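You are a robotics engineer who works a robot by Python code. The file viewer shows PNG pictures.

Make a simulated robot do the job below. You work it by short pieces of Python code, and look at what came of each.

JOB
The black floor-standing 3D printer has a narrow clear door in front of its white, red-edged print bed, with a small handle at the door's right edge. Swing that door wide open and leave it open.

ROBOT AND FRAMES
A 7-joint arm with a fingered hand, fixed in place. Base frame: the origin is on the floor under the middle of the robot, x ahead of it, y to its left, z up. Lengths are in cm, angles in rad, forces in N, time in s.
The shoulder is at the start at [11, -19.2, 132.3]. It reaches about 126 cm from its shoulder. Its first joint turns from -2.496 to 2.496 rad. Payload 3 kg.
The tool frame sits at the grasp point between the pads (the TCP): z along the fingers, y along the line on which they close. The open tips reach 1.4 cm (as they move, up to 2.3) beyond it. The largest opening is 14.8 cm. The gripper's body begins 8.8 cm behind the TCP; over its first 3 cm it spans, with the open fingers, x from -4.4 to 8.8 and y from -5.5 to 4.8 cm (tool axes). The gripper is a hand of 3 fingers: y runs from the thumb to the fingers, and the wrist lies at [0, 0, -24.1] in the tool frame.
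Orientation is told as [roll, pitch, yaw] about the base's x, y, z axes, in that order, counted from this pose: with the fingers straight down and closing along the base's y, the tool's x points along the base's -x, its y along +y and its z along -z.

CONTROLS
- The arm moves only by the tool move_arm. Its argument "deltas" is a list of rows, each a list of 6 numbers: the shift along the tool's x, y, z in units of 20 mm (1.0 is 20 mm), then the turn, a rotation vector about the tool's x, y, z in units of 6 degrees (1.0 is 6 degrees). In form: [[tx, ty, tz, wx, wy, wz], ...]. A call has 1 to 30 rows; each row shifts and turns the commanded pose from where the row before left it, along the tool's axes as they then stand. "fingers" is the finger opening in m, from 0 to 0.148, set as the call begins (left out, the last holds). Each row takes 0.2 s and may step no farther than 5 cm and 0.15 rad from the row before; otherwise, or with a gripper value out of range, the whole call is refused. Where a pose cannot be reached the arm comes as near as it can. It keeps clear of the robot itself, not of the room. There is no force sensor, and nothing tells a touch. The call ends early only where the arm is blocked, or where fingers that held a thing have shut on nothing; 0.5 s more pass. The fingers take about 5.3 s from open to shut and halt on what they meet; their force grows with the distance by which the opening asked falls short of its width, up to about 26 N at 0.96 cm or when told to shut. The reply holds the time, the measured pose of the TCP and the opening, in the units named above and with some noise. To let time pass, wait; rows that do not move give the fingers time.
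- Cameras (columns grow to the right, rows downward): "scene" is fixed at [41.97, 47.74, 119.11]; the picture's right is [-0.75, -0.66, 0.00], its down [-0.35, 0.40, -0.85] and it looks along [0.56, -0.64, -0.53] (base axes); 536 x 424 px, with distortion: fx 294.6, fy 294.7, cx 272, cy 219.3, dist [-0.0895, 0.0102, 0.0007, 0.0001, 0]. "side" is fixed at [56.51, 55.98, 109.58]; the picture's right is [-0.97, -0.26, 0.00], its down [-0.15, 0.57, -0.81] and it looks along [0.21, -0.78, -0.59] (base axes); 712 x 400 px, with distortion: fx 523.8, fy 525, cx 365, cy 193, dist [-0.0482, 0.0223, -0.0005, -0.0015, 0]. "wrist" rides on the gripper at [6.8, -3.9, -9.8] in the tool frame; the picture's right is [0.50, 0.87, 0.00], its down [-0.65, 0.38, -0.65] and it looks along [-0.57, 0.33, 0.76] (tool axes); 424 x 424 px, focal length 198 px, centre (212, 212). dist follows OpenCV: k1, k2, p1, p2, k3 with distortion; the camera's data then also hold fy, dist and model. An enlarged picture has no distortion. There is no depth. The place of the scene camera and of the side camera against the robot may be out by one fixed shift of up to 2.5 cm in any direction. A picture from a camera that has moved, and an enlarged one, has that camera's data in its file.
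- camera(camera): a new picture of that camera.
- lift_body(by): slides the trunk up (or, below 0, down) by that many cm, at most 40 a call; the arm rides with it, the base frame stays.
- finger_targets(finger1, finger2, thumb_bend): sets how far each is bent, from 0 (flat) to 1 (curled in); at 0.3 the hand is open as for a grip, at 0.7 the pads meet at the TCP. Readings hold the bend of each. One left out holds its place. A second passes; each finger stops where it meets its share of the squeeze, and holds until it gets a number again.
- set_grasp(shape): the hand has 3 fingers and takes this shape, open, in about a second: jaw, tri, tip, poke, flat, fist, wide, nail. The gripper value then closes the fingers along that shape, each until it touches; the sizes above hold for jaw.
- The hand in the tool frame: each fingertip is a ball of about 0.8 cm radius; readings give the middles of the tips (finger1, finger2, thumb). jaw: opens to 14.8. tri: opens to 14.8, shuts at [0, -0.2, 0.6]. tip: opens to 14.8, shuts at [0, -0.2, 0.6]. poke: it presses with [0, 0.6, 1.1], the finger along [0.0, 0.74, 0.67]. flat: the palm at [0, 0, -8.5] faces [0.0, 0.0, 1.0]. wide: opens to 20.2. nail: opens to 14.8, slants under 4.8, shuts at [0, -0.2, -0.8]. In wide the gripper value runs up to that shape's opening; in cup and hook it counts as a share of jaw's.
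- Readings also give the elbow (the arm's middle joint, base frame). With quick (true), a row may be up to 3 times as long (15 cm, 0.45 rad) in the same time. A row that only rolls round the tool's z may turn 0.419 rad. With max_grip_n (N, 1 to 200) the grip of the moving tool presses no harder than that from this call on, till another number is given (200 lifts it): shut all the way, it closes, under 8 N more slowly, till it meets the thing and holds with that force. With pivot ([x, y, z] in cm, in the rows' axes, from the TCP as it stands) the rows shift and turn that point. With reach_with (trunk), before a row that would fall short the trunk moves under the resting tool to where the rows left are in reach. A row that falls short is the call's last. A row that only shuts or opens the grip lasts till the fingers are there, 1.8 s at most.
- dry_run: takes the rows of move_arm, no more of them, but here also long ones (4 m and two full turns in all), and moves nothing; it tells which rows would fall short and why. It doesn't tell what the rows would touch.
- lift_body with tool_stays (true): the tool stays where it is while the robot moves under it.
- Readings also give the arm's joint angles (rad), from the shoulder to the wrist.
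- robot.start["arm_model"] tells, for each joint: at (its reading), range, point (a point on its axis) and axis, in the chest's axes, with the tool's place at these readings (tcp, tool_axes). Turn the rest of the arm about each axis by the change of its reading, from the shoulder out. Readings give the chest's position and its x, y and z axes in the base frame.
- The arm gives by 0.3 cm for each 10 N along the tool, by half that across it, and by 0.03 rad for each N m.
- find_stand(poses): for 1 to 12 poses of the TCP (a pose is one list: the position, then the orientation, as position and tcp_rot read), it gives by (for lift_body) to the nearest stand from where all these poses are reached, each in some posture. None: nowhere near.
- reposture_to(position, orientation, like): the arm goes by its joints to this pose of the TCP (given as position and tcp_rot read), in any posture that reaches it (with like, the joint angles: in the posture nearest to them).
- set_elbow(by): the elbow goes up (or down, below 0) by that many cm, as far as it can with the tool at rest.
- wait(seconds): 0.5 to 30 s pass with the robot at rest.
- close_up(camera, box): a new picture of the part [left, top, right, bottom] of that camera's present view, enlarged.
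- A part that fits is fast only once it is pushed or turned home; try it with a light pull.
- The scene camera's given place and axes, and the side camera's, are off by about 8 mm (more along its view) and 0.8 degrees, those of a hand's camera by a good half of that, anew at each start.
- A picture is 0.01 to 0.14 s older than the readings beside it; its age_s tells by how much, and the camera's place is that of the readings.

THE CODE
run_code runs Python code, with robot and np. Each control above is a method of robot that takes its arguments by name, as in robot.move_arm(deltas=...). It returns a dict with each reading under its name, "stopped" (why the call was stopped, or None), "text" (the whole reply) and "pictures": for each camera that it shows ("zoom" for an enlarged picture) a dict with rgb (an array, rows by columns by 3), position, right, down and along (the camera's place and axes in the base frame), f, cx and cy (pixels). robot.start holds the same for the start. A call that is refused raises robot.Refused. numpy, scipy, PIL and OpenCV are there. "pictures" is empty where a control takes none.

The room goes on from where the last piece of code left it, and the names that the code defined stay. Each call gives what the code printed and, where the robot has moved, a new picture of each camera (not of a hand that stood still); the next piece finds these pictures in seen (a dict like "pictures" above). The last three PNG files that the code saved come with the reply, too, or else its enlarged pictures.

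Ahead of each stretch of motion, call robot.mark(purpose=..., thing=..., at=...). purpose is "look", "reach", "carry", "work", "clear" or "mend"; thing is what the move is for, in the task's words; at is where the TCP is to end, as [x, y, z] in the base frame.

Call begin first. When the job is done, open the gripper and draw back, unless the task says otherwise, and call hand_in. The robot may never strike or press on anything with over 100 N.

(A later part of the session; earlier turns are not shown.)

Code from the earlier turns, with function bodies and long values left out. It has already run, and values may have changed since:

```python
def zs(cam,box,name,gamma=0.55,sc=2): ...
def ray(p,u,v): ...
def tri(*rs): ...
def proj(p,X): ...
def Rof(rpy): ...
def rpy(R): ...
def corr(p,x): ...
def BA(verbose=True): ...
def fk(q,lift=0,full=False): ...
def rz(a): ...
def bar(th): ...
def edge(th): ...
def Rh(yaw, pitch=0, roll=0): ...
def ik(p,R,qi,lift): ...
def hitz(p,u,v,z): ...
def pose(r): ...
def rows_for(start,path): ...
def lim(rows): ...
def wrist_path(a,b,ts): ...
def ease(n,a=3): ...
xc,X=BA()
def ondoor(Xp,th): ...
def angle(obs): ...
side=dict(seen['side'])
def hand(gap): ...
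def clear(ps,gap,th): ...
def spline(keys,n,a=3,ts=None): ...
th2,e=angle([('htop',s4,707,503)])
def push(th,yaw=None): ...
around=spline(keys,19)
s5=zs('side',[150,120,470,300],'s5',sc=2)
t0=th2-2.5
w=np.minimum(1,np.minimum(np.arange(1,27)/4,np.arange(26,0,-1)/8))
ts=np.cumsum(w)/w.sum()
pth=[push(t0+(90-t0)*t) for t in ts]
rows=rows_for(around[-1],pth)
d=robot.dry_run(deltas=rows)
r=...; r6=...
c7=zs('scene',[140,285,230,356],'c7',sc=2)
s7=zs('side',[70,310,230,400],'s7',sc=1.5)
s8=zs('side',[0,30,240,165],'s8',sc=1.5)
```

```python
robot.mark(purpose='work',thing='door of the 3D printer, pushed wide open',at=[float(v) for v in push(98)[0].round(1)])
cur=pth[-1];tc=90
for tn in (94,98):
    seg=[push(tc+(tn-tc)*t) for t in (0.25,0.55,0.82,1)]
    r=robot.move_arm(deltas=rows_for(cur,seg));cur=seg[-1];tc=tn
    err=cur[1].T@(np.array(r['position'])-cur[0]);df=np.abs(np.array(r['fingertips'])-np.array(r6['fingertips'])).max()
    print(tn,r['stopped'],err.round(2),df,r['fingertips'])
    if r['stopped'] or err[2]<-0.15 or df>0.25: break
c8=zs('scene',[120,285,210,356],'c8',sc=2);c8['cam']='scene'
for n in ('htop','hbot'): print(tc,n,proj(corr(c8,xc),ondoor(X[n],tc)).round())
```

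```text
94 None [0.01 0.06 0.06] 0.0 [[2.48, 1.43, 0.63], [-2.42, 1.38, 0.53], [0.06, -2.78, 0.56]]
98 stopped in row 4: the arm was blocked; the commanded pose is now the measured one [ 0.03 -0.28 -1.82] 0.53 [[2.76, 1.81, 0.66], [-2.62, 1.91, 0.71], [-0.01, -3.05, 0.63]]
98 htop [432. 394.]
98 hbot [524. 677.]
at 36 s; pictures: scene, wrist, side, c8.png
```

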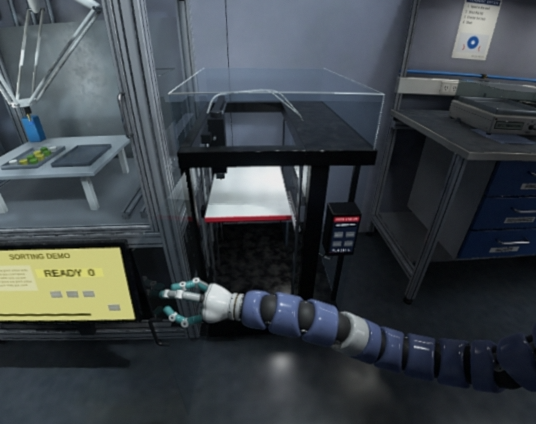

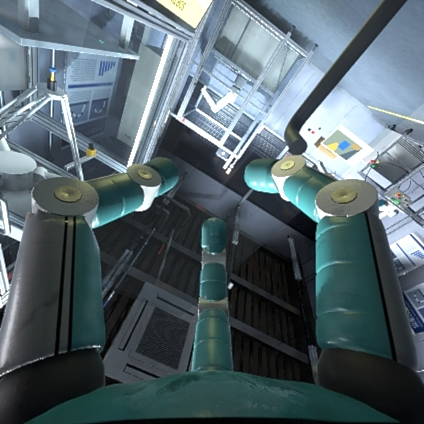

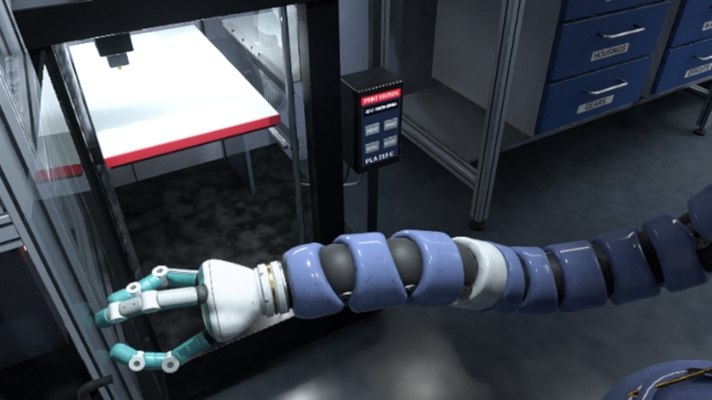

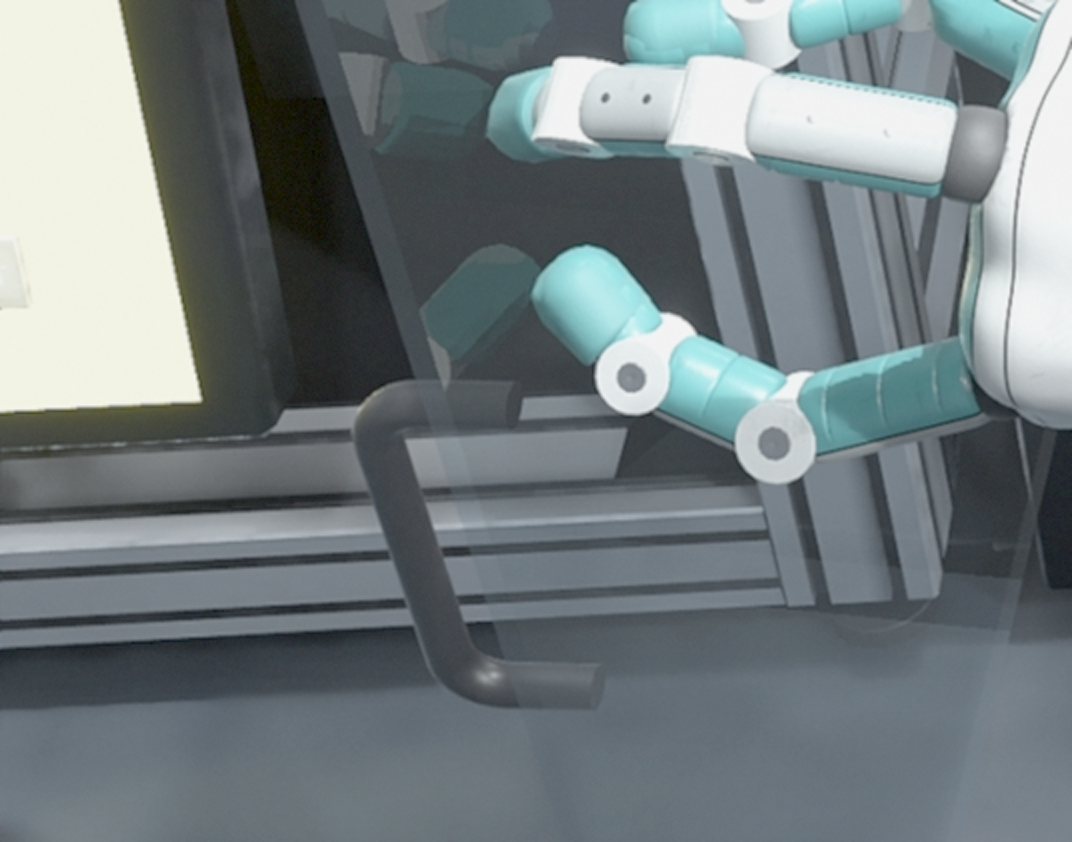

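```python
print(angle([('htop',c8,517,403),('hbot',c8,598,686)]))
st=pose(r)
end=(st[0]-14*st[1][:,2],st[1])
robot.mark(purpose='clear',thing='door of the 3D printer',at=[float(v) for v in end[0].round(1)])
r=robot.move_arm(deltas=rows_for(st,wrist_path(st,end,ease(16,2))),fingers=0.148);print(r['text'])
c9=zs('scene',[120,285,210,356],'c9',sc=2);c9['cam']='scene'
c10=zs('scene',[0,0,536,424],'c10',sc=2.5)
s9=zs('side',[290,70,470,171],'s9',sc=1)
```

```text
(np.float64(95.03), np.float64(8.9))
clock: 40.0
position: [78.25, 18.77, 64.78]
tcp_rot: [2.004, -1.565, -1.443]
finger_gap: 14.7
shape: jaw
bend: [0.3, 0.3, 0.31]
fingertips: [[7.1, 4.09, 0.61], [-7.09, 4.09, 0.59], [-0.03, -8.26, 0.47]]
joint angles: [-0.574, 0.098, 0.274, 0.55, 0.176, -0.298, -1.148]
elbow: [41.94, -12.71, 48.15]
joints allow a turn about the tool's z of: [5.585, -2.443]
trunk travel left (down, up): [-8.0, 81.0]
chest position: [0.14, -0.1, 87.68]
chest axes: [[1.0, 0.0, -0.0013], [0.0, 1.0, 0.0008], [0.0013, -0.0008, 1.0]]
at 40 s; pictures: scene, wrist, side, c9.png, c10.png, s9.png
```

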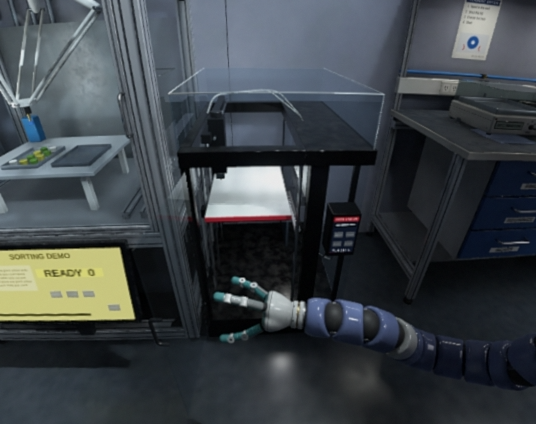

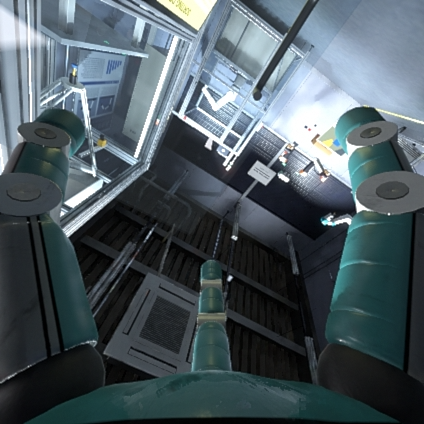

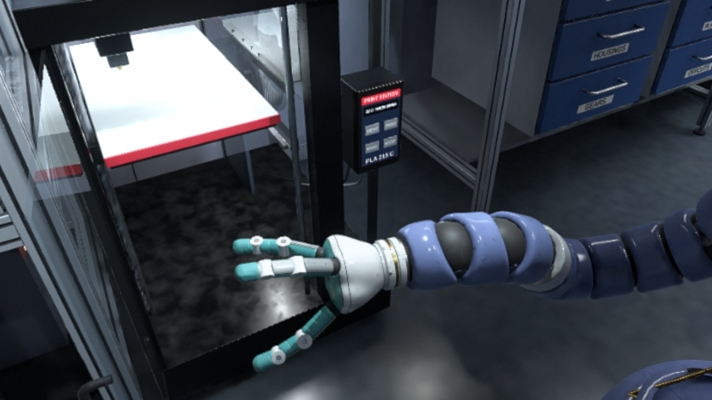

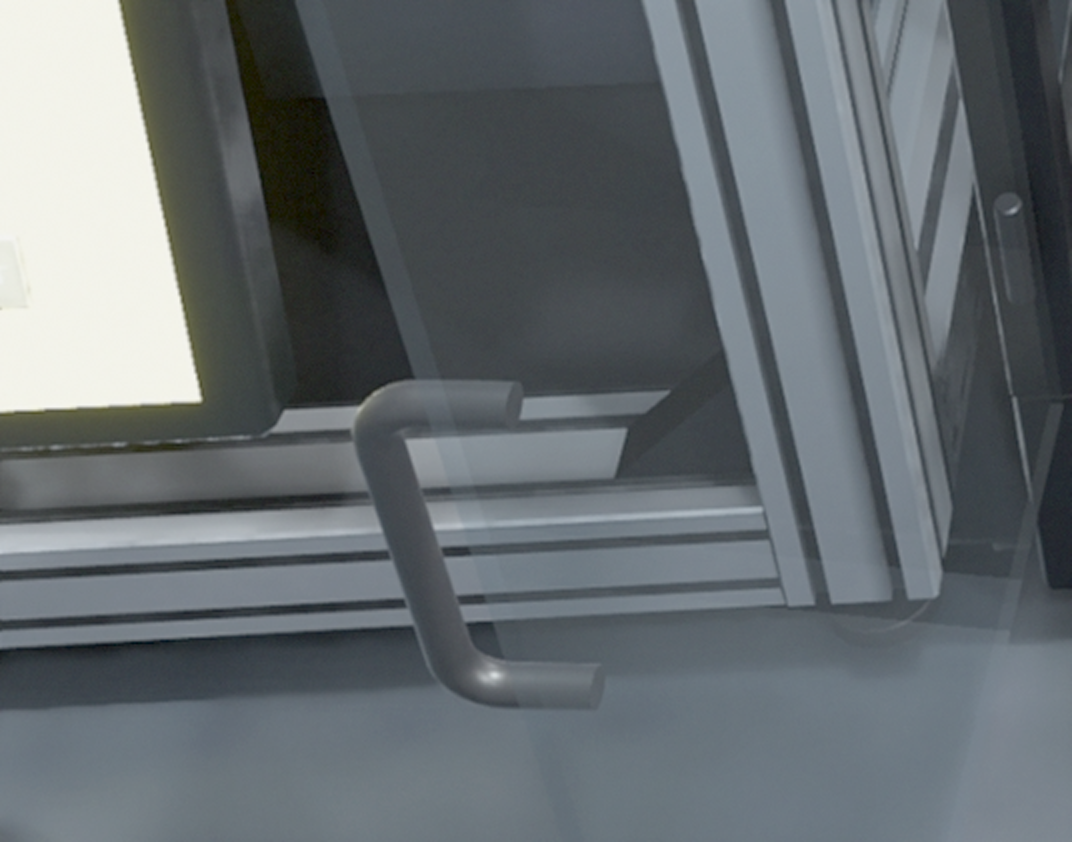

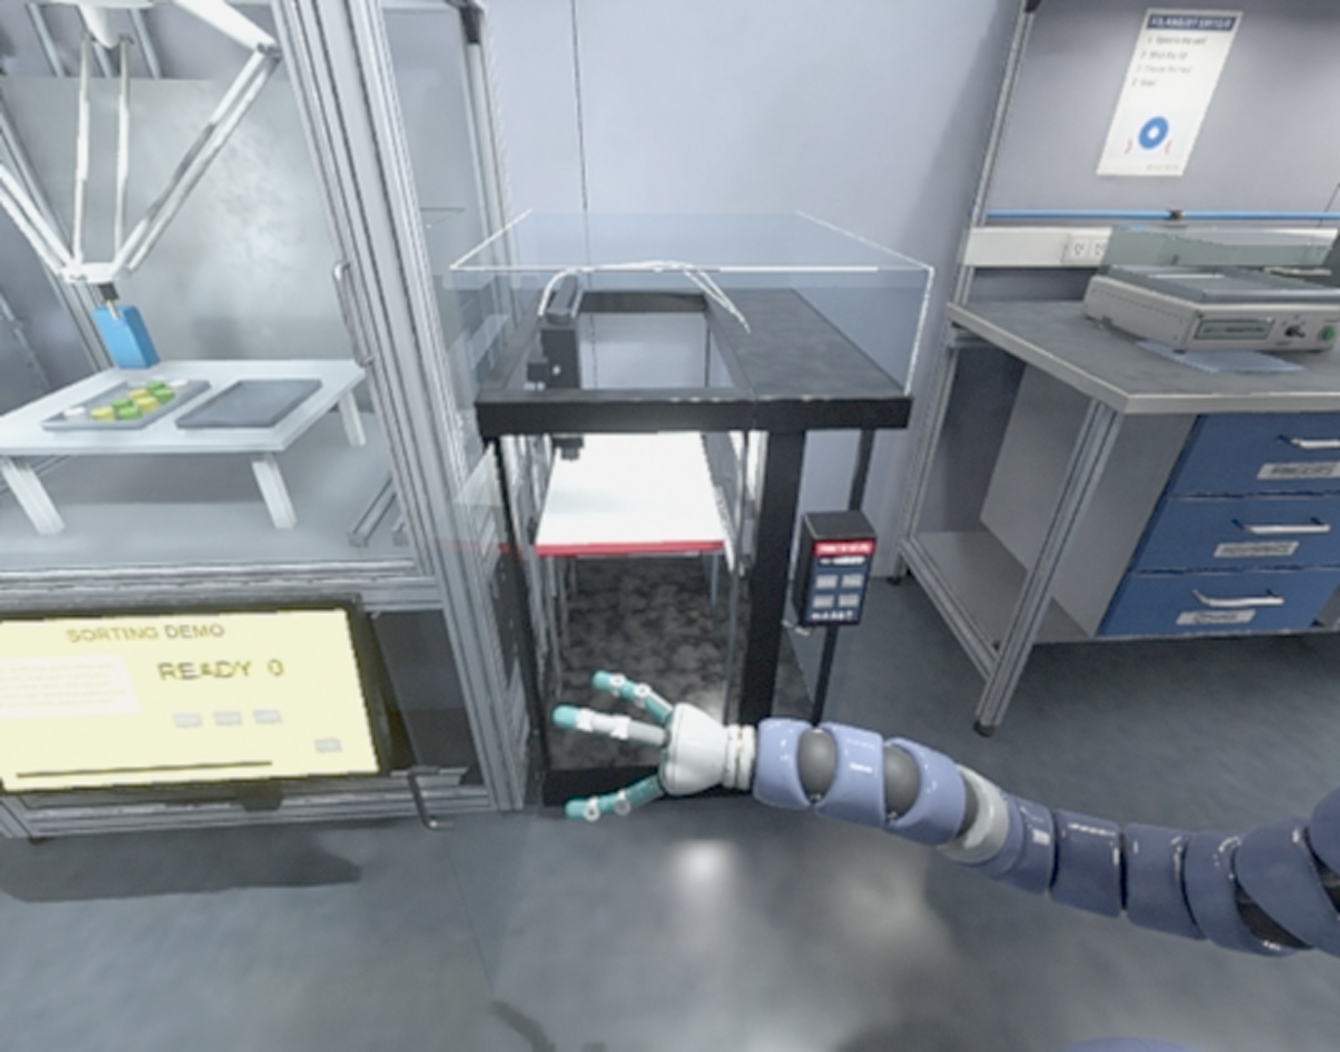

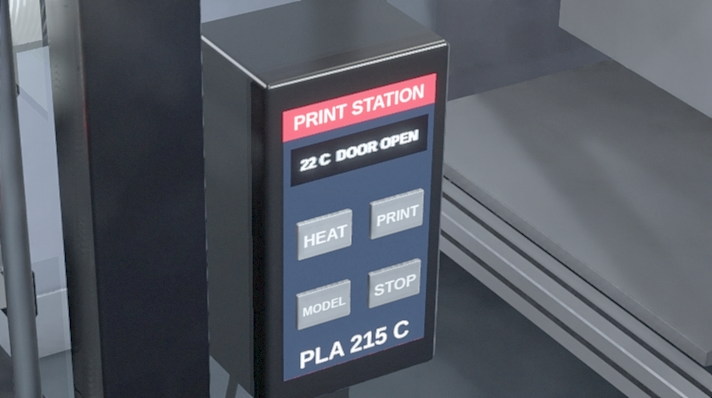

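Request:
hand_in()

```text
Handed in.
```

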